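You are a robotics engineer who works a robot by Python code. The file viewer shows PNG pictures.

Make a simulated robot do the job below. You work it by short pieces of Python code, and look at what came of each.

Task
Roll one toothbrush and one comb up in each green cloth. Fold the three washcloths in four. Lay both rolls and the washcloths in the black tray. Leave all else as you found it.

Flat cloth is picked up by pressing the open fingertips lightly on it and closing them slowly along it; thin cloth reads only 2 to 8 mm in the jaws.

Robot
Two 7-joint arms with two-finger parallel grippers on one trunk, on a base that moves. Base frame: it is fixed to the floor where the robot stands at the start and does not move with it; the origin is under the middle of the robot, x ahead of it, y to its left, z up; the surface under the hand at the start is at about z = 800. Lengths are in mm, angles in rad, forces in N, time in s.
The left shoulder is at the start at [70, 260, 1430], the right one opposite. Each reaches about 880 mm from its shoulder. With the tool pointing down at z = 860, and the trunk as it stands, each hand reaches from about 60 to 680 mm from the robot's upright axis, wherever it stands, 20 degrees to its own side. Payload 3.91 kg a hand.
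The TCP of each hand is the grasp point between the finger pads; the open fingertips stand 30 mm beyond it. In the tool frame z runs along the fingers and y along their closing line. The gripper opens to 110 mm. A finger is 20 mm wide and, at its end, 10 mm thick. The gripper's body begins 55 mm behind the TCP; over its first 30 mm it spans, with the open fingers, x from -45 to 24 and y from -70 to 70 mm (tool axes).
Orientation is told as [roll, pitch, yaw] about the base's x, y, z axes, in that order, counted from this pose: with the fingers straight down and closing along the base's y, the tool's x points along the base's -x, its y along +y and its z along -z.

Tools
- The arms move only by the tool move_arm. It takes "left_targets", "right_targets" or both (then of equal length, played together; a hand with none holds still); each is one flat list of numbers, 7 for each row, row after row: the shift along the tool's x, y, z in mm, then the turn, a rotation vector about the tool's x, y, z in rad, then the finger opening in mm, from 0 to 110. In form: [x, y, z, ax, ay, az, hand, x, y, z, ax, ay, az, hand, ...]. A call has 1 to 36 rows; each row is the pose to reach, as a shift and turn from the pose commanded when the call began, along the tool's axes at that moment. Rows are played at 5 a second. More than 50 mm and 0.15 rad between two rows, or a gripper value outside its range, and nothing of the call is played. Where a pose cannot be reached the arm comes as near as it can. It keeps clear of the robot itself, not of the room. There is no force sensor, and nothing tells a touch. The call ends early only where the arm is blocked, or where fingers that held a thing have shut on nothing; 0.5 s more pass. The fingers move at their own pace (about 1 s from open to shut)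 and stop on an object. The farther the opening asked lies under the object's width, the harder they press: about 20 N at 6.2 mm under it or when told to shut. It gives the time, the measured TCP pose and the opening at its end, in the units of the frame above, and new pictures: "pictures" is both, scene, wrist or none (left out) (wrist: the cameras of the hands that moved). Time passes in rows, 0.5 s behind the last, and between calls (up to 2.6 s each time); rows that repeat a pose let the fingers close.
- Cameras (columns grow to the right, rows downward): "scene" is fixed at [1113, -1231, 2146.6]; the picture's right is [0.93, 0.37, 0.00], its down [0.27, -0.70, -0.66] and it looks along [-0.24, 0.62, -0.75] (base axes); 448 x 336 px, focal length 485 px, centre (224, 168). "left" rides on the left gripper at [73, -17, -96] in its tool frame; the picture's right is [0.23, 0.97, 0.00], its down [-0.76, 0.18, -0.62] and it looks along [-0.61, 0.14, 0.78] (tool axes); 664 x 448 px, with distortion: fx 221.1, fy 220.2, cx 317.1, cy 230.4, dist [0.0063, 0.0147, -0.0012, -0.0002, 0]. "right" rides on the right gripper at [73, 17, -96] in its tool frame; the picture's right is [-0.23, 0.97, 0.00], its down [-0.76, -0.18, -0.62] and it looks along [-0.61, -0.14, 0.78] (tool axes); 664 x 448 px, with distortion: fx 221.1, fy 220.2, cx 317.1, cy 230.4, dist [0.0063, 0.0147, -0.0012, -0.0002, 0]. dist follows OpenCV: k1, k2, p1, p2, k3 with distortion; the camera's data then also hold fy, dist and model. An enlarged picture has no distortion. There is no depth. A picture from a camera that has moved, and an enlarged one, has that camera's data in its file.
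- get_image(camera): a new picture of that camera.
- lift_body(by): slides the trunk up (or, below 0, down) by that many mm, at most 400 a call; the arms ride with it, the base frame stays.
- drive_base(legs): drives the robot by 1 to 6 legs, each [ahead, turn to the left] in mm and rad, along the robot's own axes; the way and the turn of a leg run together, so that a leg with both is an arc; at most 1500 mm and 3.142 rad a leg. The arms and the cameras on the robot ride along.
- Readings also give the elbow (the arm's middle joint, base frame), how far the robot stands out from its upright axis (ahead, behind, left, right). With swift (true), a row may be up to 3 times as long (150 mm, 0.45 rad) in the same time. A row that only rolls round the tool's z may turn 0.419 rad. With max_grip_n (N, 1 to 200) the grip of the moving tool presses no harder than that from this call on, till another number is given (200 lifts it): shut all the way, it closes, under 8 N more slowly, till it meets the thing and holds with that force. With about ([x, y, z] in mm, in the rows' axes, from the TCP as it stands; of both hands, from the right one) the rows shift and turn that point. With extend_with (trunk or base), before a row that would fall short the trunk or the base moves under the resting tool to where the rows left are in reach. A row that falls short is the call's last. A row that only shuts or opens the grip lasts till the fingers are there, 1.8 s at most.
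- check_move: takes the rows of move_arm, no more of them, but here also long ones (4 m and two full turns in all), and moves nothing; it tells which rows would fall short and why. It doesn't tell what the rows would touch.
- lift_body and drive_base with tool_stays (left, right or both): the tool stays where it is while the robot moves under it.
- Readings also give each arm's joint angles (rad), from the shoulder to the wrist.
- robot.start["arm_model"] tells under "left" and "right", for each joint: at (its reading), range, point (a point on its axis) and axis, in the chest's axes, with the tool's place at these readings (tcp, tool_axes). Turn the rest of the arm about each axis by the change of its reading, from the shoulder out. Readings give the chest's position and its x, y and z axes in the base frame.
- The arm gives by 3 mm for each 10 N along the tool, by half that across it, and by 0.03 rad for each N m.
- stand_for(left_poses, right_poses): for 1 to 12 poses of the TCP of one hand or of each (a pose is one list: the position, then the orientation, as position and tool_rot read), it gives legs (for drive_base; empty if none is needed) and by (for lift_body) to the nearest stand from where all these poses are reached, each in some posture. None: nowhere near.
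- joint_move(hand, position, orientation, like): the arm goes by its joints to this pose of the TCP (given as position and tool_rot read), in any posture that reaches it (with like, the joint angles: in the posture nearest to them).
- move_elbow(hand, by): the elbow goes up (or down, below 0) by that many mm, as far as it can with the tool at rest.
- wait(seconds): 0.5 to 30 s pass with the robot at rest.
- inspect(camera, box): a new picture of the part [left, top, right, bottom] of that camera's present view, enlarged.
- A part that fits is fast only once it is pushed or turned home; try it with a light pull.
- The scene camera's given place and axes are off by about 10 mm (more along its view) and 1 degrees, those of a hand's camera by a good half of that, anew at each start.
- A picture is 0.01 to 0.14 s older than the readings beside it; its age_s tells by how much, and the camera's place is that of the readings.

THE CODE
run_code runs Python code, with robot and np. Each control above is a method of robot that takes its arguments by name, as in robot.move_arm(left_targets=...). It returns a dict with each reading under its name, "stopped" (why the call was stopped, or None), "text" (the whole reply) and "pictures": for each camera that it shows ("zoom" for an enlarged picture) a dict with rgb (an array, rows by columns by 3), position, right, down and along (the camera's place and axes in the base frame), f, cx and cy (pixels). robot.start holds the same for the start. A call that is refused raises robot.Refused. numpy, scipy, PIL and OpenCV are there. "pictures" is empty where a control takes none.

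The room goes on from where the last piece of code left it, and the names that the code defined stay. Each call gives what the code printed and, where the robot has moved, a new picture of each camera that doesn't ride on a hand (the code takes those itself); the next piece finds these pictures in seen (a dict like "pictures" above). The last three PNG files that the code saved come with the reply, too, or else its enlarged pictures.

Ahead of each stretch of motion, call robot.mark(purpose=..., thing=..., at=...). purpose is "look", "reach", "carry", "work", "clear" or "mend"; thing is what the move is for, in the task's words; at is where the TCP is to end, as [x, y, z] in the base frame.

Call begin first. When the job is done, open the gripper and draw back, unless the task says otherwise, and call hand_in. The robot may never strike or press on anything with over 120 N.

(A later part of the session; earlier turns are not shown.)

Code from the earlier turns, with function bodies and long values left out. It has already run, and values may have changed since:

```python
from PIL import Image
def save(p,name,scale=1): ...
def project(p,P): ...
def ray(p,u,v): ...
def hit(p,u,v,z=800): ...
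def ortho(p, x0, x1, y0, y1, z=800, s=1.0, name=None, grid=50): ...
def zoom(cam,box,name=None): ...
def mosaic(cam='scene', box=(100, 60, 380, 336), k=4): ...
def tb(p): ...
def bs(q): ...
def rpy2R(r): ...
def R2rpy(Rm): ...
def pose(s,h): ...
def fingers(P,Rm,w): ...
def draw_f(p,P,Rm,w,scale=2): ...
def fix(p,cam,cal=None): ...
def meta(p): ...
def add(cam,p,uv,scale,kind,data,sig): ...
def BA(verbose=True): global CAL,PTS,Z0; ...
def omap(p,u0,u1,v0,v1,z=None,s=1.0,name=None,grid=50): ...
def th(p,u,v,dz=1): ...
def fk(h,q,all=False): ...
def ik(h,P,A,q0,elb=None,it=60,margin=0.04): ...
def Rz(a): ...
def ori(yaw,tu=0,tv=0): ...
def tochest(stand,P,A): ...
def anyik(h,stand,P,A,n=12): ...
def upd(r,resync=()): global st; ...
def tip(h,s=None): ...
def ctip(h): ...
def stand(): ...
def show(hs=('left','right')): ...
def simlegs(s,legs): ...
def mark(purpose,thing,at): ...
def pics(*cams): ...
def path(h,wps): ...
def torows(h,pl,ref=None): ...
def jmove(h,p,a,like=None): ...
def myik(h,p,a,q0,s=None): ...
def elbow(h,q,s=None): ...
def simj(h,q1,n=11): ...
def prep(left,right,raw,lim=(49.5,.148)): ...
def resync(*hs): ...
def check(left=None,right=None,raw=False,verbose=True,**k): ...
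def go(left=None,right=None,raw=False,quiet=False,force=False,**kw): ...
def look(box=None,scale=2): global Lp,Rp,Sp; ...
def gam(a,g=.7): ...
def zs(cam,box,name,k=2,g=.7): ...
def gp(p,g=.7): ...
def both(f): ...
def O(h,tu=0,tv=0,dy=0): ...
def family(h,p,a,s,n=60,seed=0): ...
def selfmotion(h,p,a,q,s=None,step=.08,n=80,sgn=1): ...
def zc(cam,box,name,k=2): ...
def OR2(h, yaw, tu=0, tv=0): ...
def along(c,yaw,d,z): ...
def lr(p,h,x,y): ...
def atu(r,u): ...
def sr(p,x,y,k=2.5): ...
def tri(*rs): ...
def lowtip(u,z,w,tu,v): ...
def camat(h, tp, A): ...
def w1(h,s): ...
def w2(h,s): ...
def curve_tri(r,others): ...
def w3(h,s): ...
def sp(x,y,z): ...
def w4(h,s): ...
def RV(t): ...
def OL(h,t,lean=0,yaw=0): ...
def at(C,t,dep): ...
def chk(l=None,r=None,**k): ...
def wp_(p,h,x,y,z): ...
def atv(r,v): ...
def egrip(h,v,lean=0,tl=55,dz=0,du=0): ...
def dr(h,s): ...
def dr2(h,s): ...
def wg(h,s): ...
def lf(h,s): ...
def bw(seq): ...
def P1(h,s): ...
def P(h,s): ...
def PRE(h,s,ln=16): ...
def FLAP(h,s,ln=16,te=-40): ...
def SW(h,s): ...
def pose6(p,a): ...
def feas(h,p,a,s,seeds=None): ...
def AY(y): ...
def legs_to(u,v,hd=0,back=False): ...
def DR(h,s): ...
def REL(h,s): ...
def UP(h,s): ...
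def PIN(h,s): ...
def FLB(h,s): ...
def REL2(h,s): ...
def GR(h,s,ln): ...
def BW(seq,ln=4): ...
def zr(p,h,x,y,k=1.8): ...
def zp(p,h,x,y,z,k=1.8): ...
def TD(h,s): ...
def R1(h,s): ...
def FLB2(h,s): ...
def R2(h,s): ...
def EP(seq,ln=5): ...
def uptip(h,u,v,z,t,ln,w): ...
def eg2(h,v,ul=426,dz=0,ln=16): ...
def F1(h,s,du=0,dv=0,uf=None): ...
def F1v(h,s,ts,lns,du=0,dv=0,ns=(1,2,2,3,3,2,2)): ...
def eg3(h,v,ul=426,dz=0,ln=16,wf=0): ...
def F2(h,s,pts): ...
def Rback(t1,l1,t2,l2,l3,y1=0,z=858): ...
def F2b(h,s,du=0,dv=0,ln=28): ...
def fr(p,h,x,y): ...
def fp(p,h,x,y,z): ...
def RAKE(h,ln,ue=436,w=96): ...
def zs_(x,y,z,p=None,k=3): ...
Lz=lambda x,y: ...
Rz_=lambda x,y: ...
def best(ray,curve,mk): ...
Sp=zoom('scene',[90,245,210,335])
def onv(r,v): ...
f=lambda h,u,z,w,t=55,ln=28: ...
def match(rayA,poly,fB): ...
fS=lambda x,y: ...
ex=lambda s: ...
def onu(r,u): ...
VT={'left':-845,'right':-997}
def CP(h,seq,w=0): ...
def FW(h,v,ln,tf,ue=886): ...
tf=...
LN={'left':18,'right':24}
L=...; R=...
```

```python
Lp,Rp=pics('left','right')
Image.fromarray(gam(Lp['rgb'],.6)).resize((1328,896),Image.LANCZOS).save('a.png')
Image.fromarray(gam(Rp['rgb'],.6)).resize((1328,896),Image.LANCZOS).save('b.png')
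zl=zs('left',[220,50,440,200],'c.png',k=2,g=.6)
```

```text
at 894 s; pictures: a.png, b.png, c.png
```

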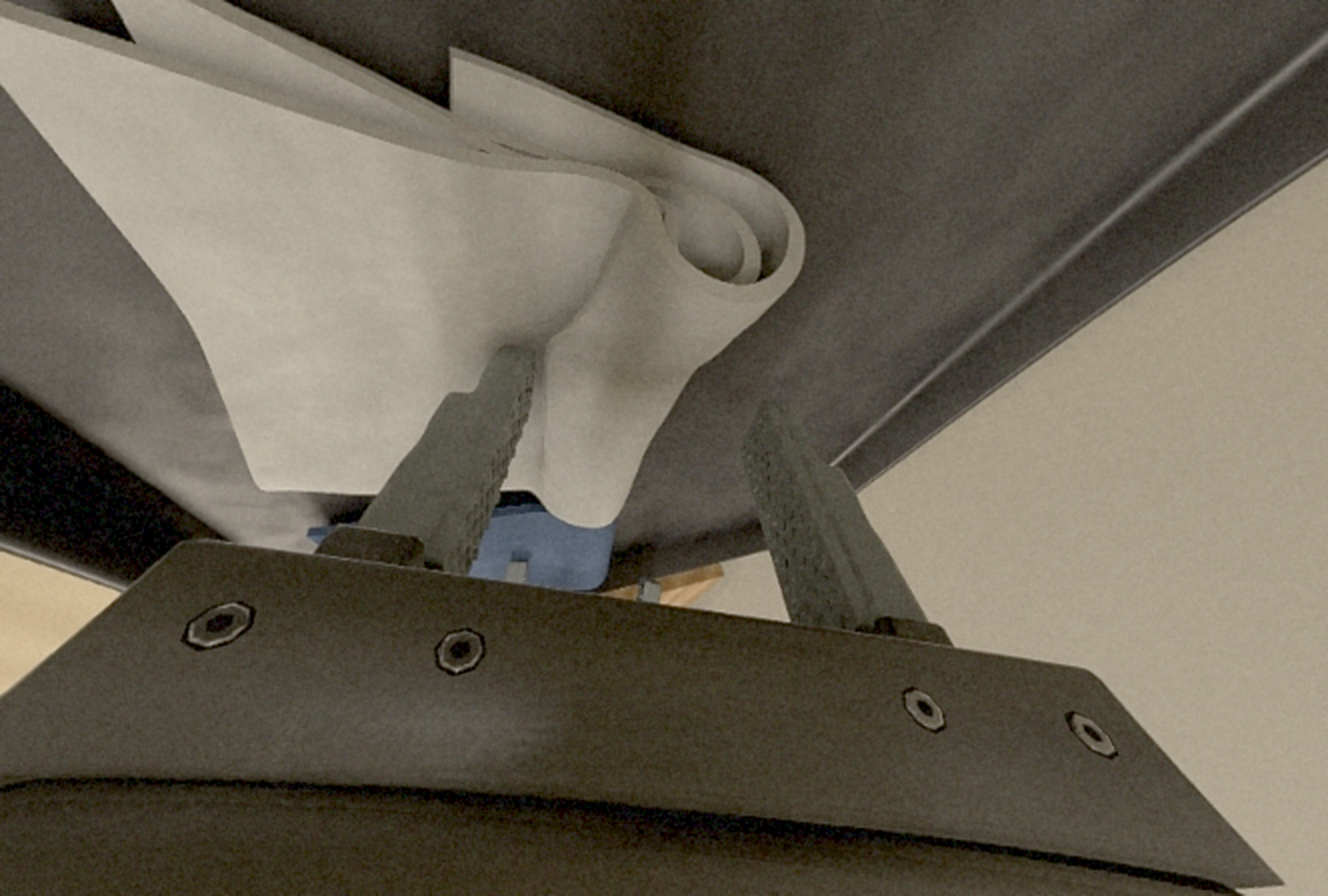

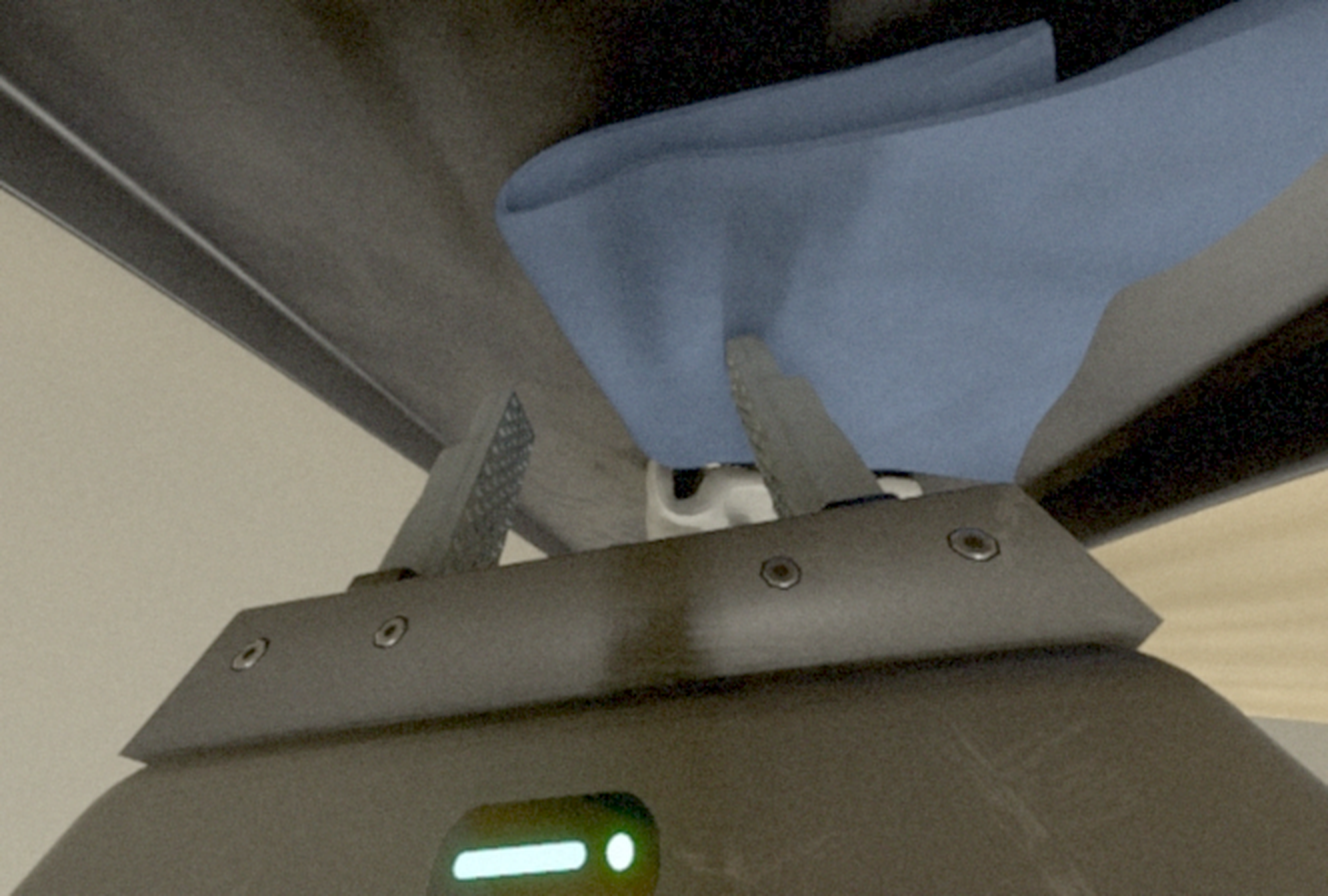

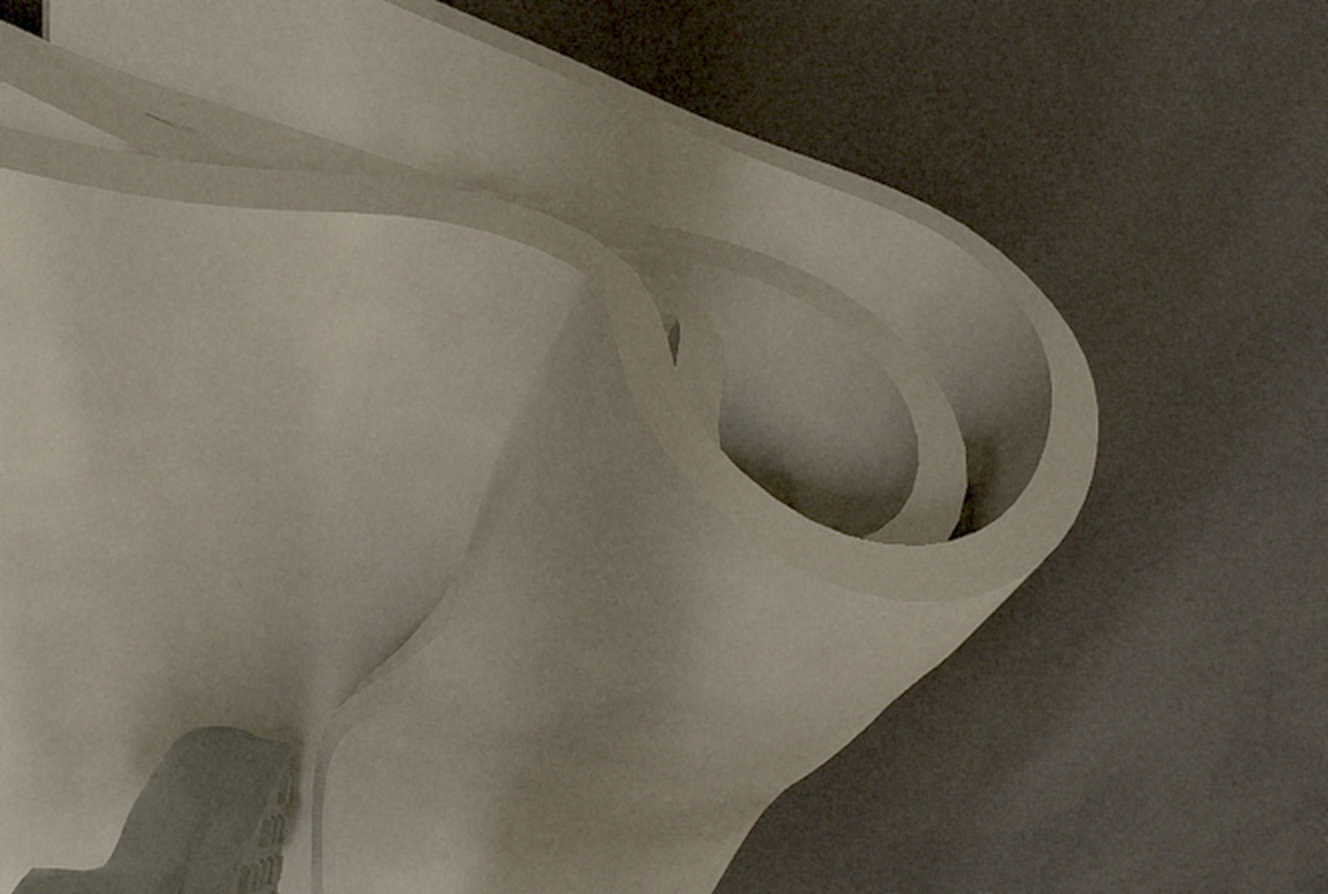

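```python
print('white L4 corner',fp(Lp,'left',452,52,806),'L1 corner (scene)',sp(560,536,815),'edge',sp(478,835,818),'fold-side end',fp(Lp,'left',260,488,818))
for p in ((745,170),(805,240),(750,300),(690,268),(650,195),(560,165)): print(p,[onv(fr(Lp,'left',*p),v) for v in (-775,-785)])
print('white closed-side loop',tri(fr(Lp,'left',585,527),fr(Rp,'right',690,528)))
print('blue bottom end',fp(Rp,'right',1045,22,808),'spine',[fp(Rp,'right',497,210,z) for z in (812,820)],'open side',fp(Rp,'right',655,462,822),fp(Rp,'right',1015,480,815),fp(Rp,'right',1115,292,818),fp(Rp,'right',1328,155,822))
print('blue from left',fp(Lp,'left',308,530,808))
```

```text
white L4 corner [ 871.9 -778.4  806. ] L1 corner (scene) [ 816.3 -779.5  815. ] edge [ 802.1 -881.5  818. ] fold-side end [ 796.9 -896.1  818. ]
(745, 170) [array([ 913.6, -775. ,  847. ]), array([ 929.5, -785. ,  824.6])]
(805, 240) [array([ 914.5, -775. ,  866.4]), array([ 930.8, -785. ,  850.3])]
(750, 300) [array([ 898.5, -775. ,  879.1]), array([ 909.6, -785. ,  867. ])]
(690, 268) [array([ 892.7, -775. ,  872.8]), array([ 902. , -785. ,  858.7])]
(650, 195) [array([ 893. , -775. ,  856.3]), array([ 902.3, -785. ,  836.9])]
(560, 165) [array([ 881.4, -775. ,  849.8]), array([ 887.1, -785. ,  828.4])]
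white closed-side loop (array([ 899.4, -900.3,  853.5]), [0.1, 0.1])
blue bottom end [  837.2 -1063.4   808. ] spine [array([  954.4, -1037.4,   812. ]), array([  947.5, -1043. ,   820. ])] open side [ 926.1 -901.4  822. ] [ 778.1 -926.4  815. ] [  803.6 -1020.1   818. ] [  799.  -1047.7   822. ]
blue from left [ 791.7 -950.4  808. ]
at 894 s; pictures: none, as the robot has not moved
```

```python
VS={'left':-803,'right':-883}; US={'left':914,'right':907}
A=lambda h:OL(h,20,24)
L=[((915,-835,880),OL('left',22,22),62,3),((908,VS['left']+3,878),A('left'),62,3),((912,VS['left'],838),A('left'),62,3)]
R=[((912,-985,882),OL('right',22,24),62,3),((901,VS['right']-4,878),A('right'),62,3),((904,VS['right'],838),A('right'),62,3)]
print(chk(L,R))
mark('mend','white washcloth',(910,-843,828))
go(L,R)
look([190,245,310,335])
```

```text
(True, '9 rows: every row is in reach')
left tip [ 911.9 -802.8  838.2] err [-0.1  0.2  0.2] rot err [-0.1  0.1 -0.1] w 62.4 q [ 1.48  0.   -2.23  0.55 -0.48  0.52  0.95] elb [ 583. -630. 1161.]
right tip [ 902.9 -883.6  837.9] err [-1.1 -0.6 -0.1] rot err [-0.3 -0.  -0. ] w 62.4 q [ 1.4  -0.18 -2.06  0.24 -0.69  0.54  0.71] elb [  564. -1032.  1138.]
t 896.4 stand [ 136.  -860.3   -0.6 1215. ]
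wall s 7.7
at 897 s; pictures: scene, a.png, b.png, c.png
```

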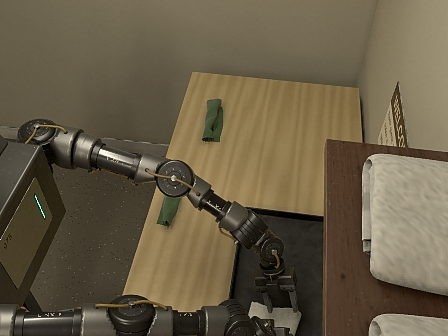

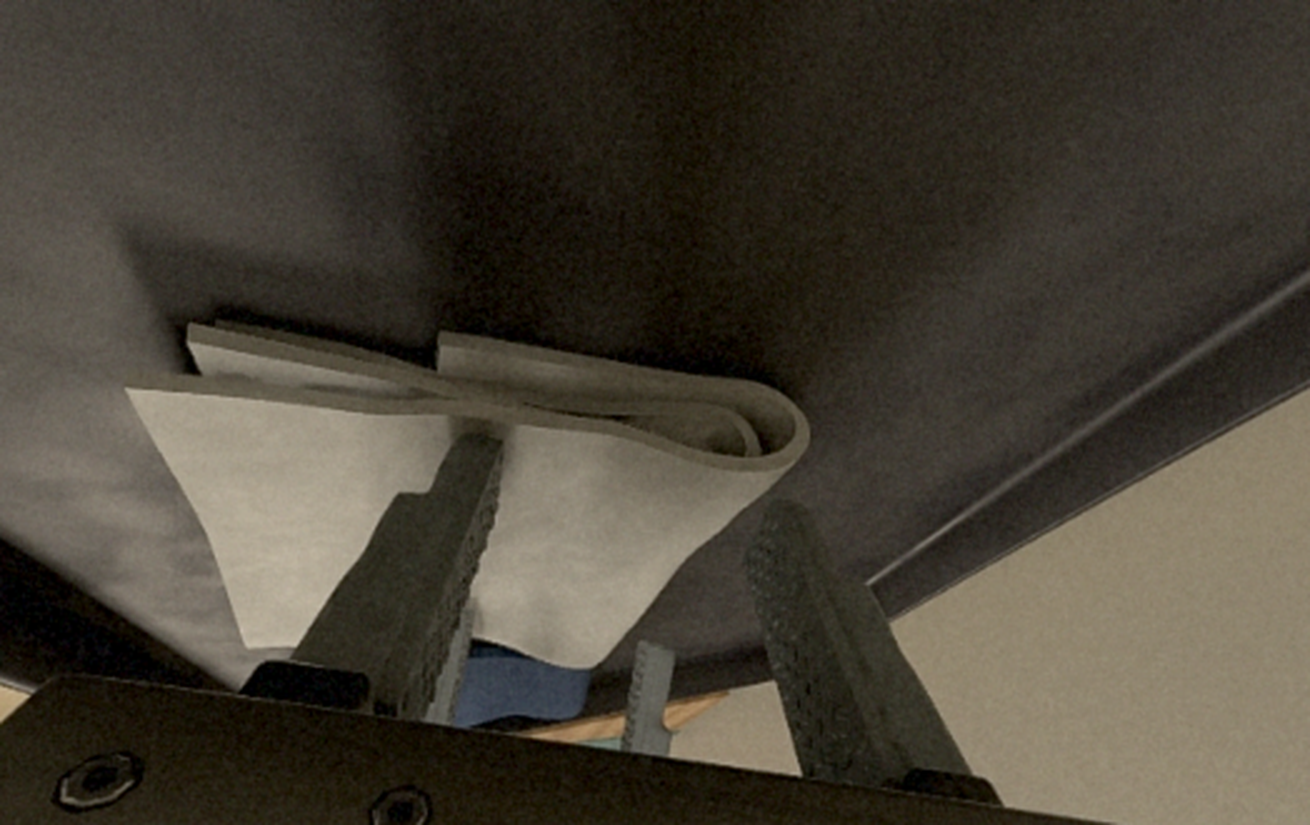

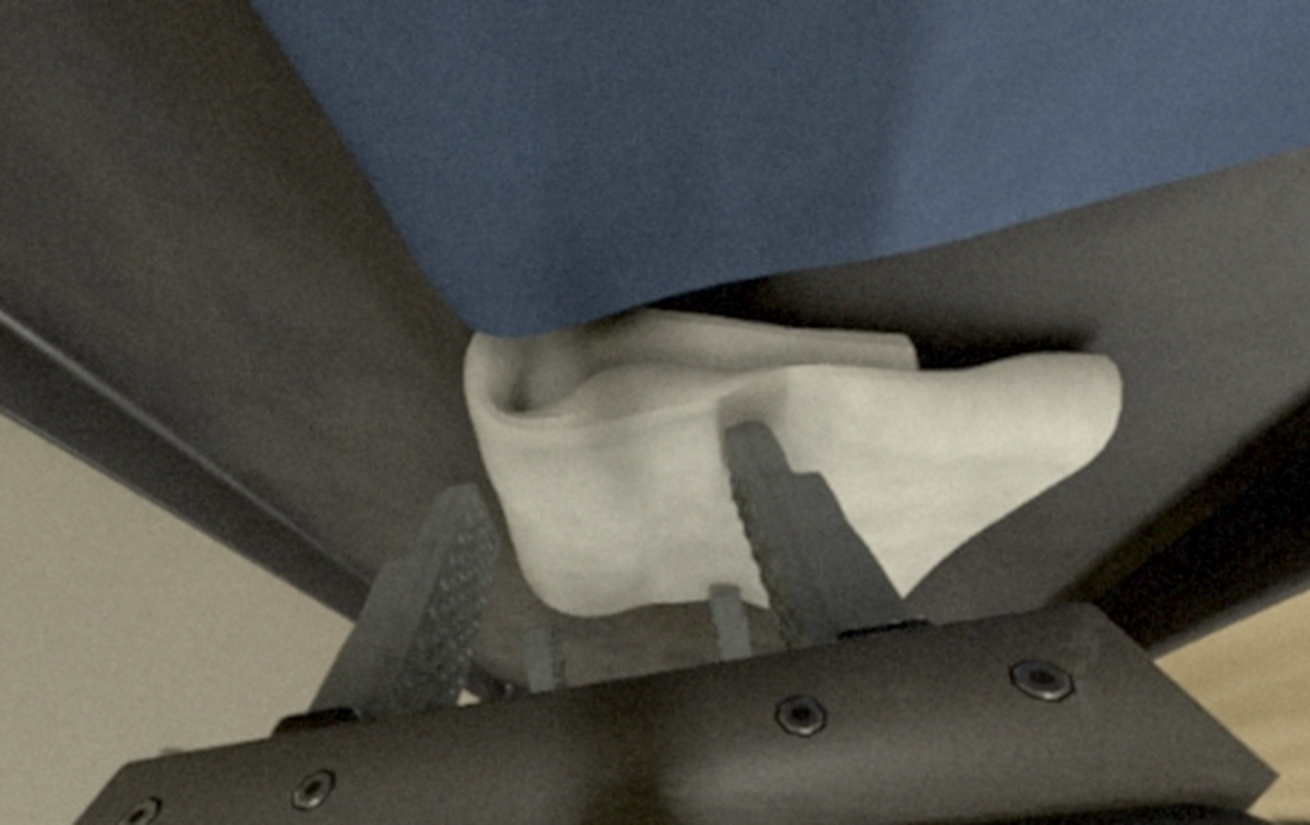

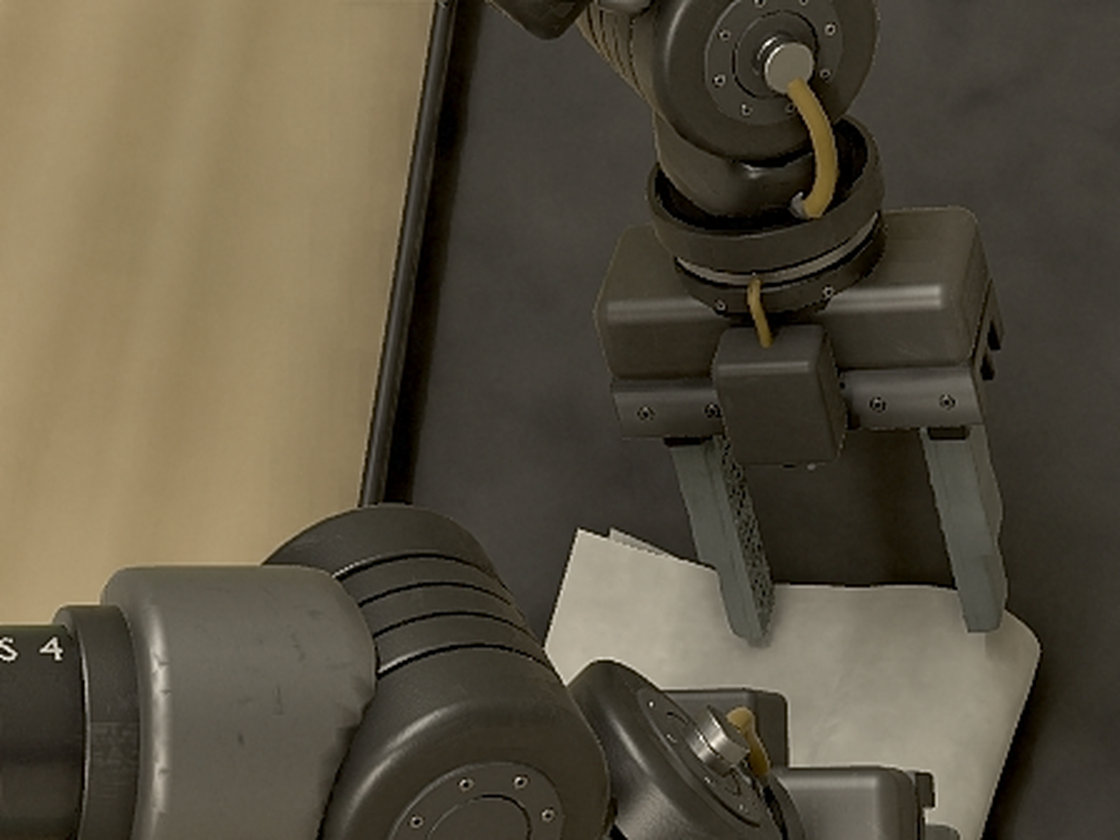

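```python
show()
```

```text
left tip [ 911.9 -802.8  838.2] err [-0.1  0.2  0.2] rot err [-0.1  0.1 -0.1] w 62.4 q [ 1.48  0.   -2.23  0.55 -0.48  0.52  0.95] elb [ 583. -630. 1161.]
right tip [ 902.9 -883.6  837.9] err [-1.1 -0.6 -0.1] rot err [-0.3 -0.  -0. ] w 62.4 q [ 1.4  -0.18 -2.06  0.24 -0.69  0.54  0.71] elb [  564. -1032.  1138.]
t 896.4 stand [ 136.  -860.3   -0.6 1215. ]
at 897 s; pictures: none, as the robot has not moved
```

```python
look([190,245,310,335])
```

```text
at 897 s; pictures: a.png, b.png, c.png
```

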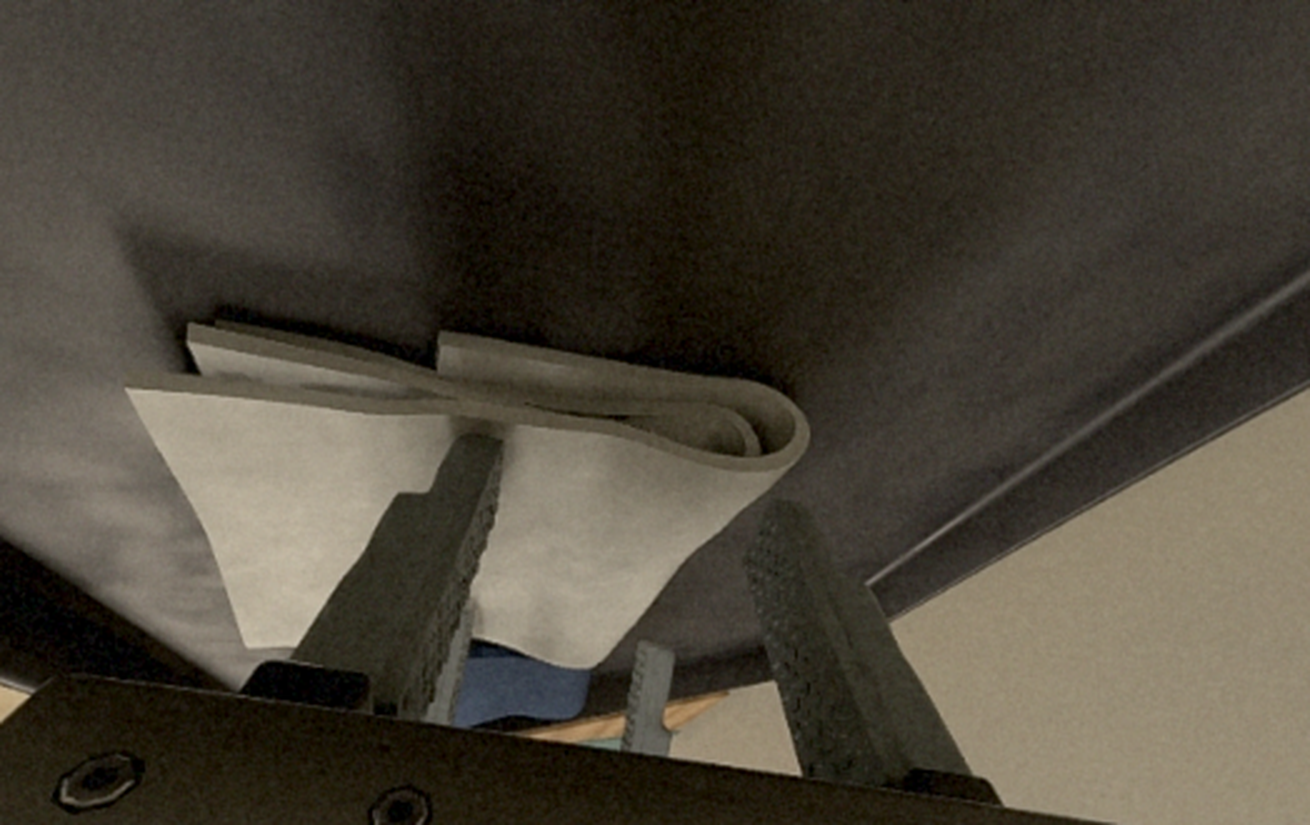

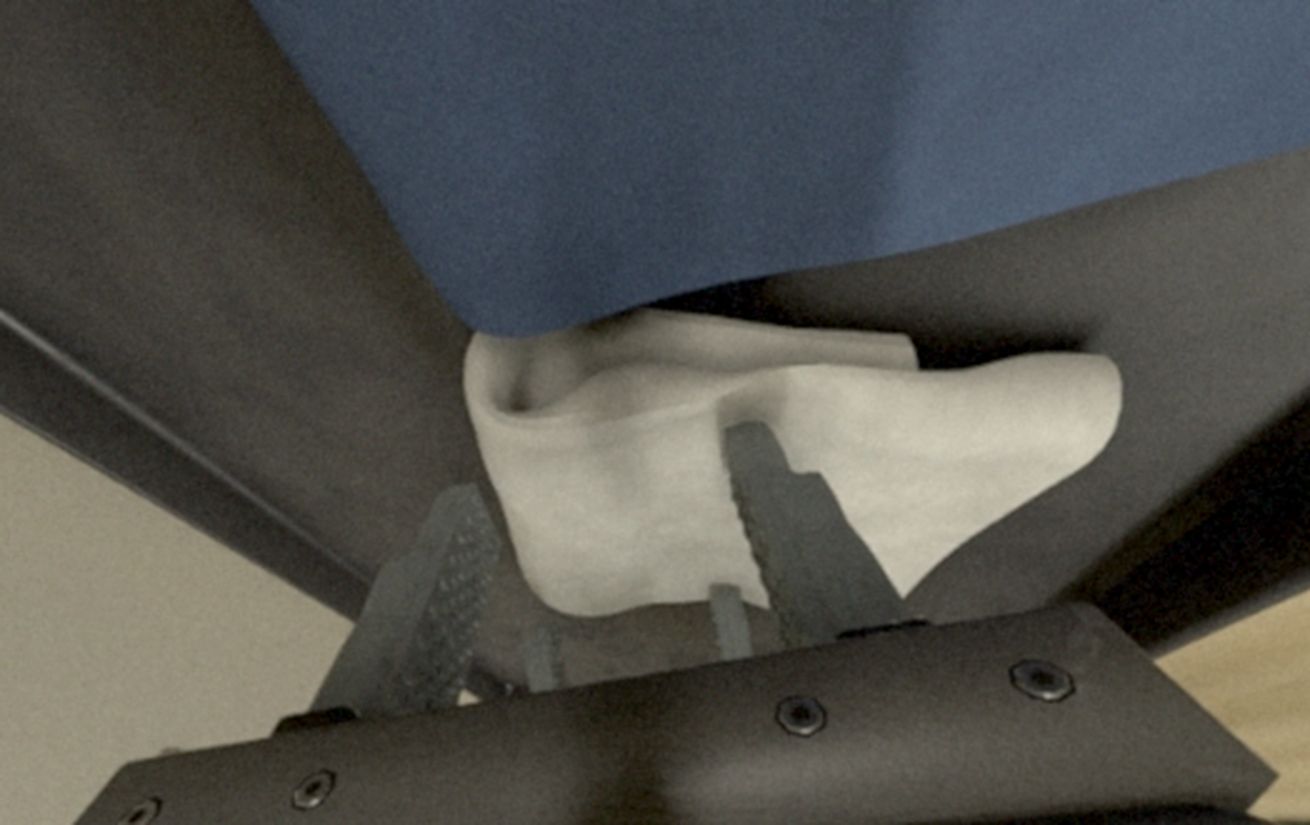

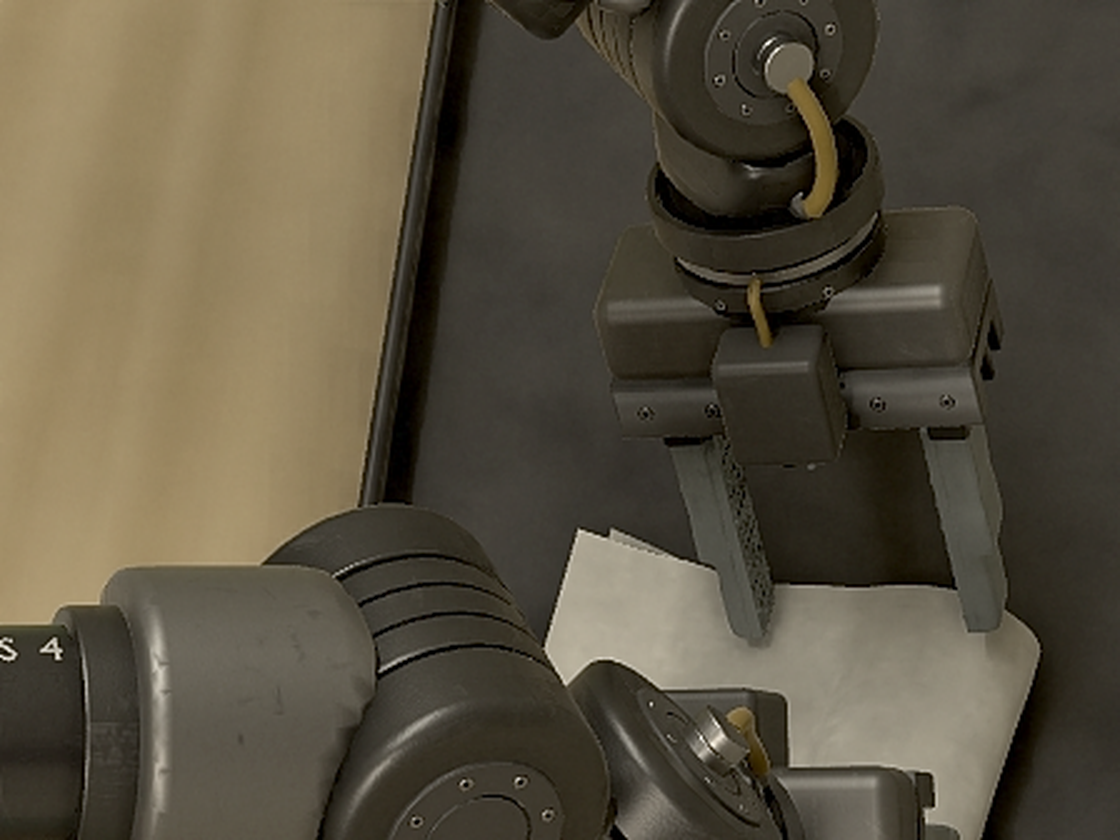

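```python
print('L1',tri(lr(Lp,'left',125,390),sr(Sp,580,530)))
print('L2',tri(lr(Lp,'left',190,345),sr(Sp,610,530)))
for n,(x,y,z) in dict(L1=(125,390,815),L2=(188,335,809),L3=(215,322,805),L4=(440,335,805),apex=(808,435,818),apextop=(750,470,830),inner=(757,445,818)).items(): print(n,wp_(Lp,'left',x,y,z))
print('L1 closed side',tri(lr(Lp,'left',245,647),lr(Rp,'right',1120,400)))
print('L1 open from right',tri(lr(Lp,'left',125,390),lr(Rp,'right',905,597)))
print('spine open top',tri(lr(Lp,'left',765,470),lr(Rp,'right',570,612)))
print('spine closed top',tri(lr(Lp,'left',585,668),lr(Rp,'right',510,425)))
for n,(x,y,z) in dict(apex=(467,370,820),bot=(912,340,808),top=(1120,375,815),top2=(1105,355,810)).items(): print(n,wp_(Rp,'right',x,y,z))
print(sp(1040,650,825),sp(990,830,825))
z1=zs('left',[100,100,420,280],'a.png',2); z2=zs('right',[230,100,550,280],'b.png',2)
Image.fromarray(gam(Rp['rgb'],.7)).resize((1328,896),Image.LANCZOS).save('c.png')
```

```text
L1 (array([ 821.5, -778.8,  820.3]), [0.9, 0.9])
L2 (array([ 831.4, -774.6,  814.3]), [0.4, 0.4])
L1 [ 817.5 -784.   815. ]
L2 [ 829.4 -777.1  809. ]
L3 [ 833.2 -777.6  805. ]
L4 [ 872.5 -780.1  805. ]
apex [ 971.7 -804.2  818. ]
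apextop [ 947.2 -802.1  830. ]
inner [ 956.4 -807.3  818. ]
L1 closed side (array([ 798.7, -898.2,  819.6]), [1.6, 1.6])
L1 open from right (array([ 813.5, -789. ,  810.6]), [1.3, 1.3])
spine open top (array([ 941.5, -789.6,  838.2]), [1.0, 1.0])
spine closed top (array([ 915.4, -913.5,  844.6]), [0.5, 0.5])
apex [ 939.2 -905.2  820. ]
bot [ 836.9 -903.7  808. ]
top [ 800.9 -900.8  815. ]
top2 [ 802.9 -901.1  810. ]
[ 967.7 -800.5  825. ] [ 954.9 -860.4  825. ]
at 897 s; pictures: a.png, b.png, c.png
```

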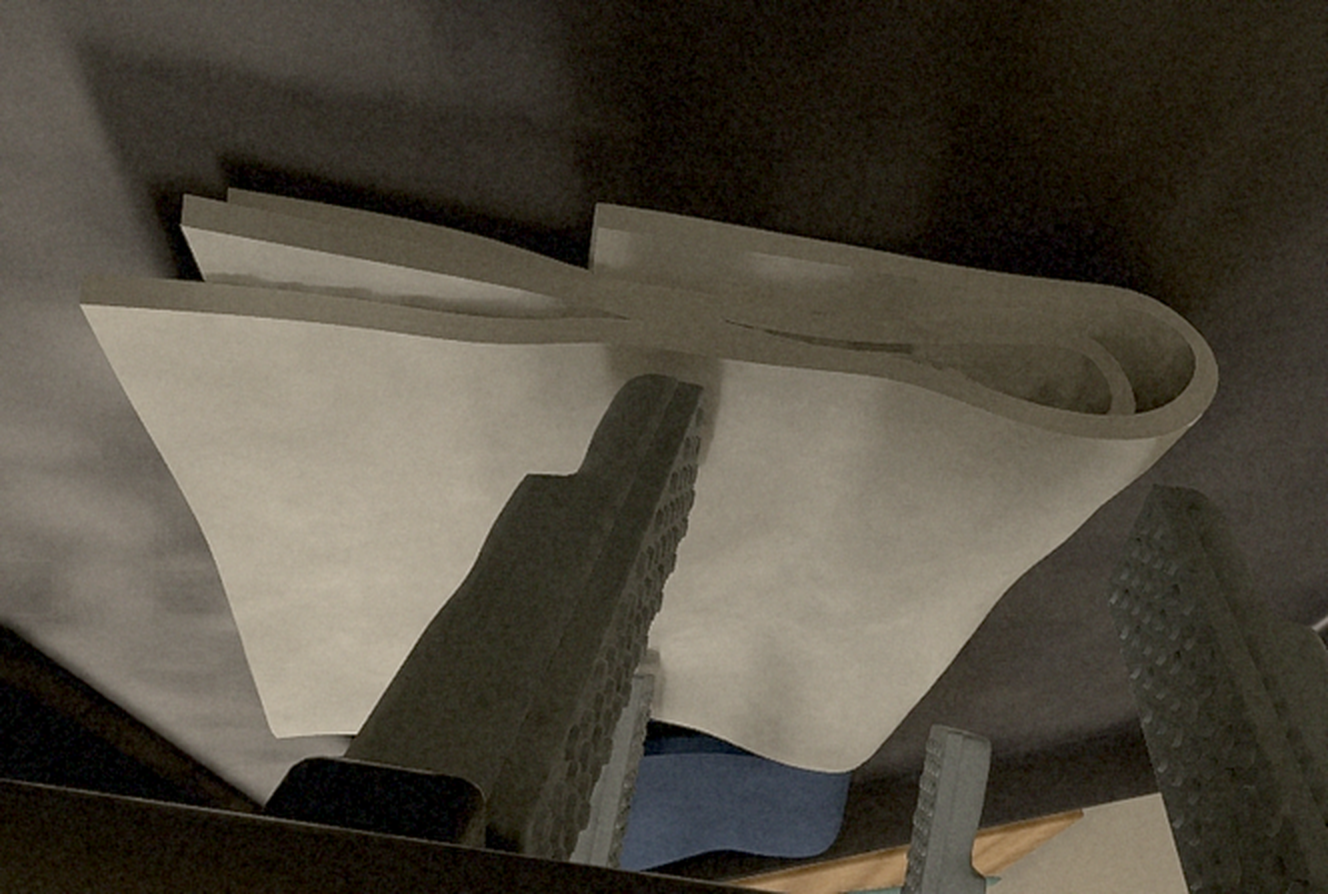

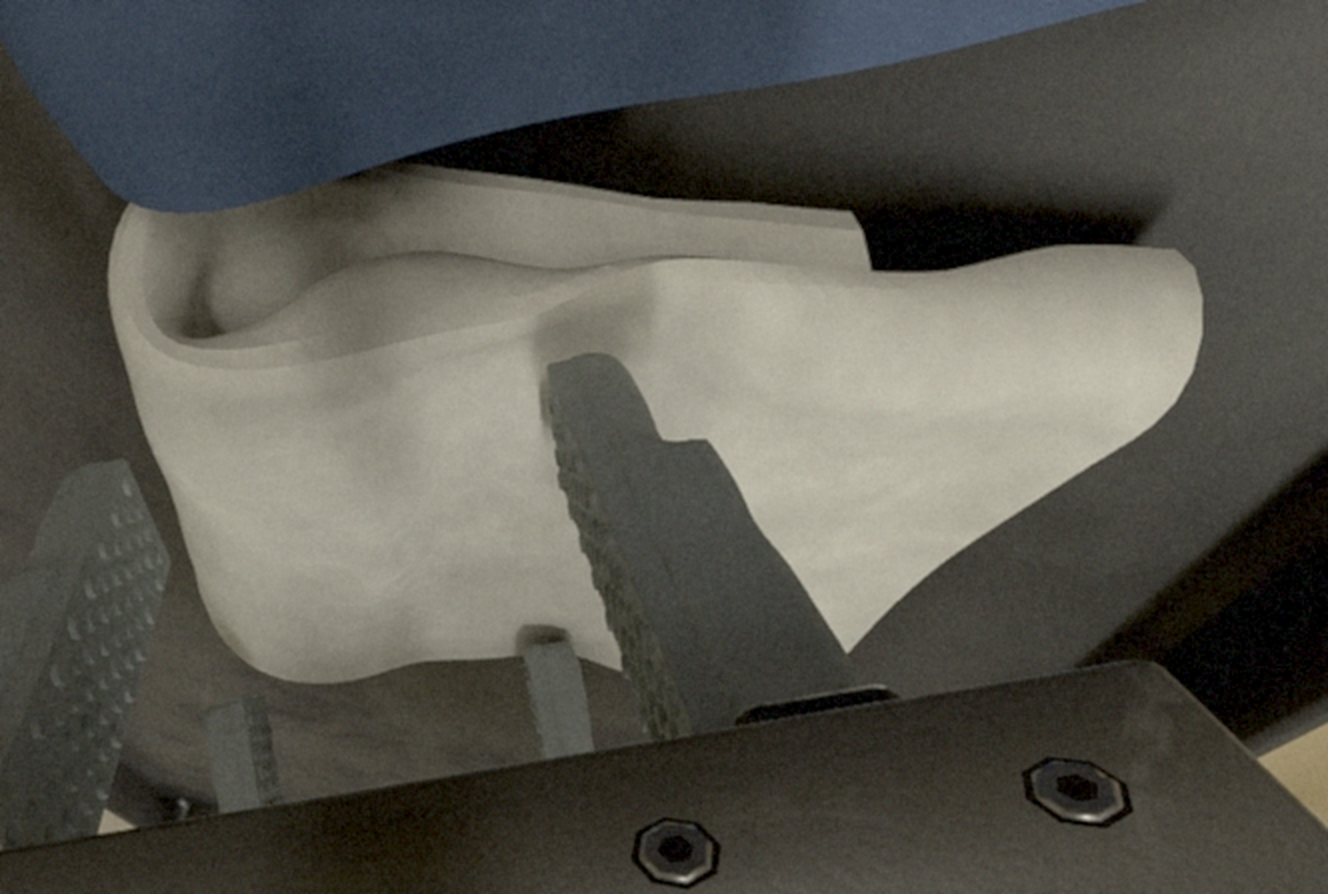

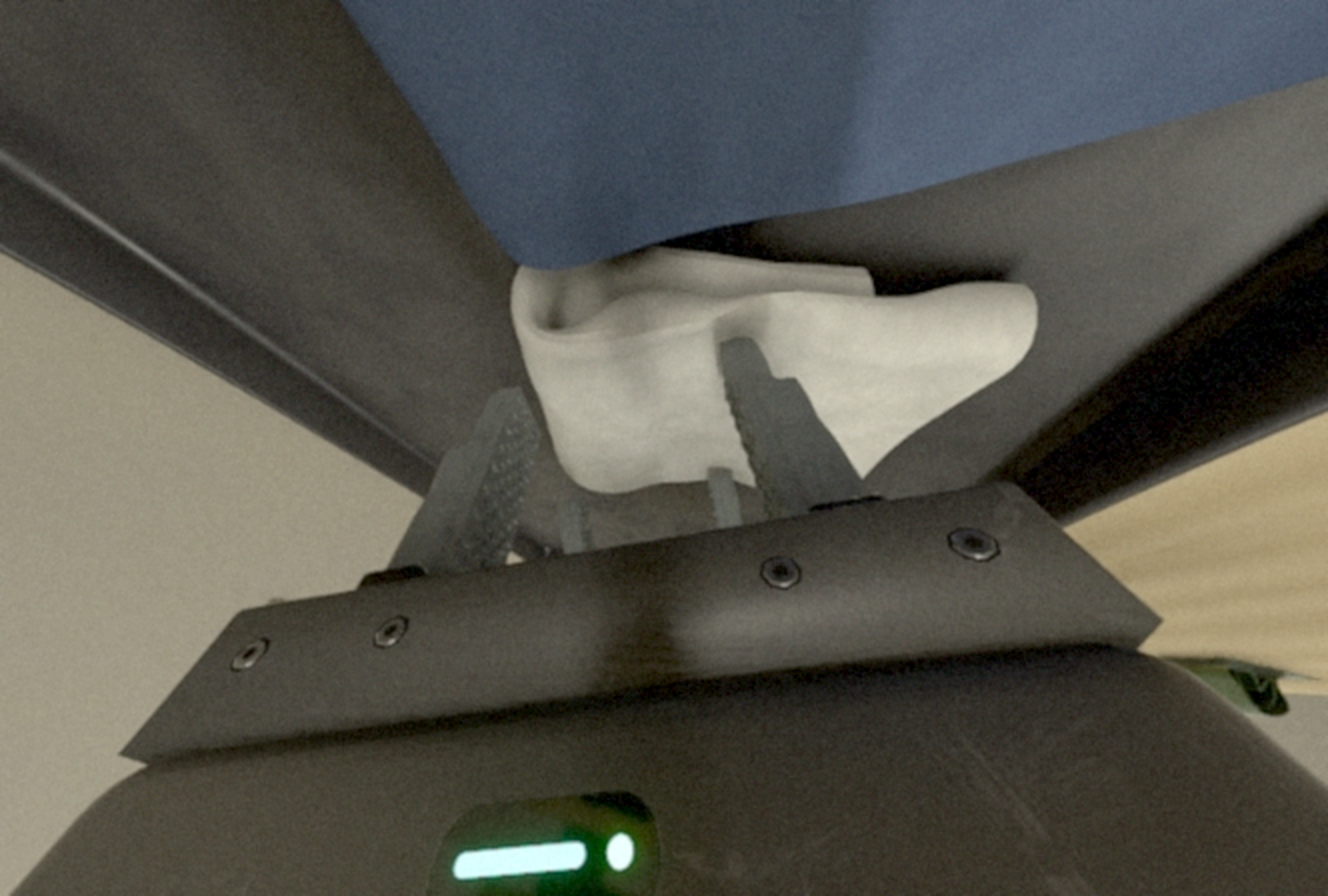

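```python
for (x,y) in [(125,390),(165,460),(200,520),(222,580),(245,647)]:
    print((x,y),wp_(Lp,'left',x,y,814),wp_(Lp,'left',x,y,820))
for (x,y) in [(1118,420),(1080,465),(1020,505),(960,545),(905,597)]:
    print((x,y),wp_(Rp,'right',x,y,814),wp_(Rp,'right',x,y,820))
print(tri(lr(Lp,'left',200,520),lr(Rp,'right',960,545)))
for ln in (0,4,8):
    L=[((905,-790,858),OL('left',20,24),62,2),((895,-735,850),OL('left',22,24),62,3),((895,-730,838),OL('left',22,24),62,3)]
    R=[((895,-880,860),OL('right',18,20),62,2),((845,-850,850),OL('right',13,ln+2),64,3),uptip('right',862,-845,826,12,ln,64)+(3,)]
    print(ln,chk(L,R))
```

```text
(125, 390) [ 817. -785.  814.] [ 820.4 -779.   820. ]
(165, 460) [ 814.2 -804.8  814. ] [ 817.8 -797.5  820. ]
(200, 520) [ 811.2 -828.1  814. ] [ 815.  -819.2  820. ]
(222, 580) [ 804.2 -860.   814. ] [ 808.4 -849.1  820. ]
(245, 647) [ 791.9 -913.7  814. ] [ 797.  -899.2  820. ]
(1118, 420) [ 794.9 -887.9  814. ] [ 798.5 -894.3  820. ]
(1080, 465) [ 794.8 -873.1  814. ] [ 798.5 -880.4  820. ]
(1020, 505) [ 800.2 -856.1  814. ] [ 803.5 -864.4  820. ]
(960, 545) [ 807.4 -833.8  814. ] [ 810.3 -843.4  820. ]
(905, 597) [ 813.6 -794.5  814. ] [ 816.1 -806.5  820. ]
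(array([ 808.2, -832. ,  812.1]), [1.6, 1.6])
0 (False, '8 rows: right hand would fall short: row 8 (row 8: joint 2, 3 at its end (1 is at the shoulder); short by 13.0 mm and 0.017 rad; another posture of the arm reaches the last pose; with extend_with the robot looks for a place from which the rows are in reach)')
4 (True, '8 rows: every row is in reach')
8 (True, '8 rows: every row is in reach')
at 897 s; pictures: scene
```

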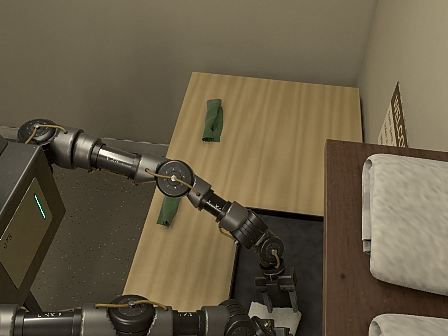

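```python
mark('mend','white washcloth',(830,-845,845))
L=[((905,-790,858),OL('left',20,24),62,2),((895,-735,850),OL('left',22,24),62,3),((895,-730,838),OL('left',22,24),62,3)]
R=[((895,-880,860),OL('right',18,20),62,2),((845,-850,850),OL('right',13,7),64,3),uptip('right',859,-845,828,12,5,63)+(3,)]
print(chk(L,R))
go(L,R)
look([190,245,310,335])
```

```text
(True, '8 rows: every row is in reach')
left tip [ 894.9 -729.9  837.9] err [-0.1  0.1 -0.1] rot err [-0.1  0.1  0.1] w 62.4 q [ 1.54  0.25 -2.18  0.89 -0.45  0.35  0.89] elb [ 581. -537. 1184.]
right tip [ 827.6 -845.4  822.1] err [-0.6 -0.4 -0.2] rot err [ 0.1 -0.  -0. ] w 62.4 q [ 1.48 -0.34 -2.27  0.43 -0.94  0.43  1.  ] elb [ 550. -977. 1163.]
t 898.7 stand [ 135.8 -860.3   -0.6 1215.4]
wall s 5.5
at 899 s; pictures: scene, a.png, b.png, c.png
```

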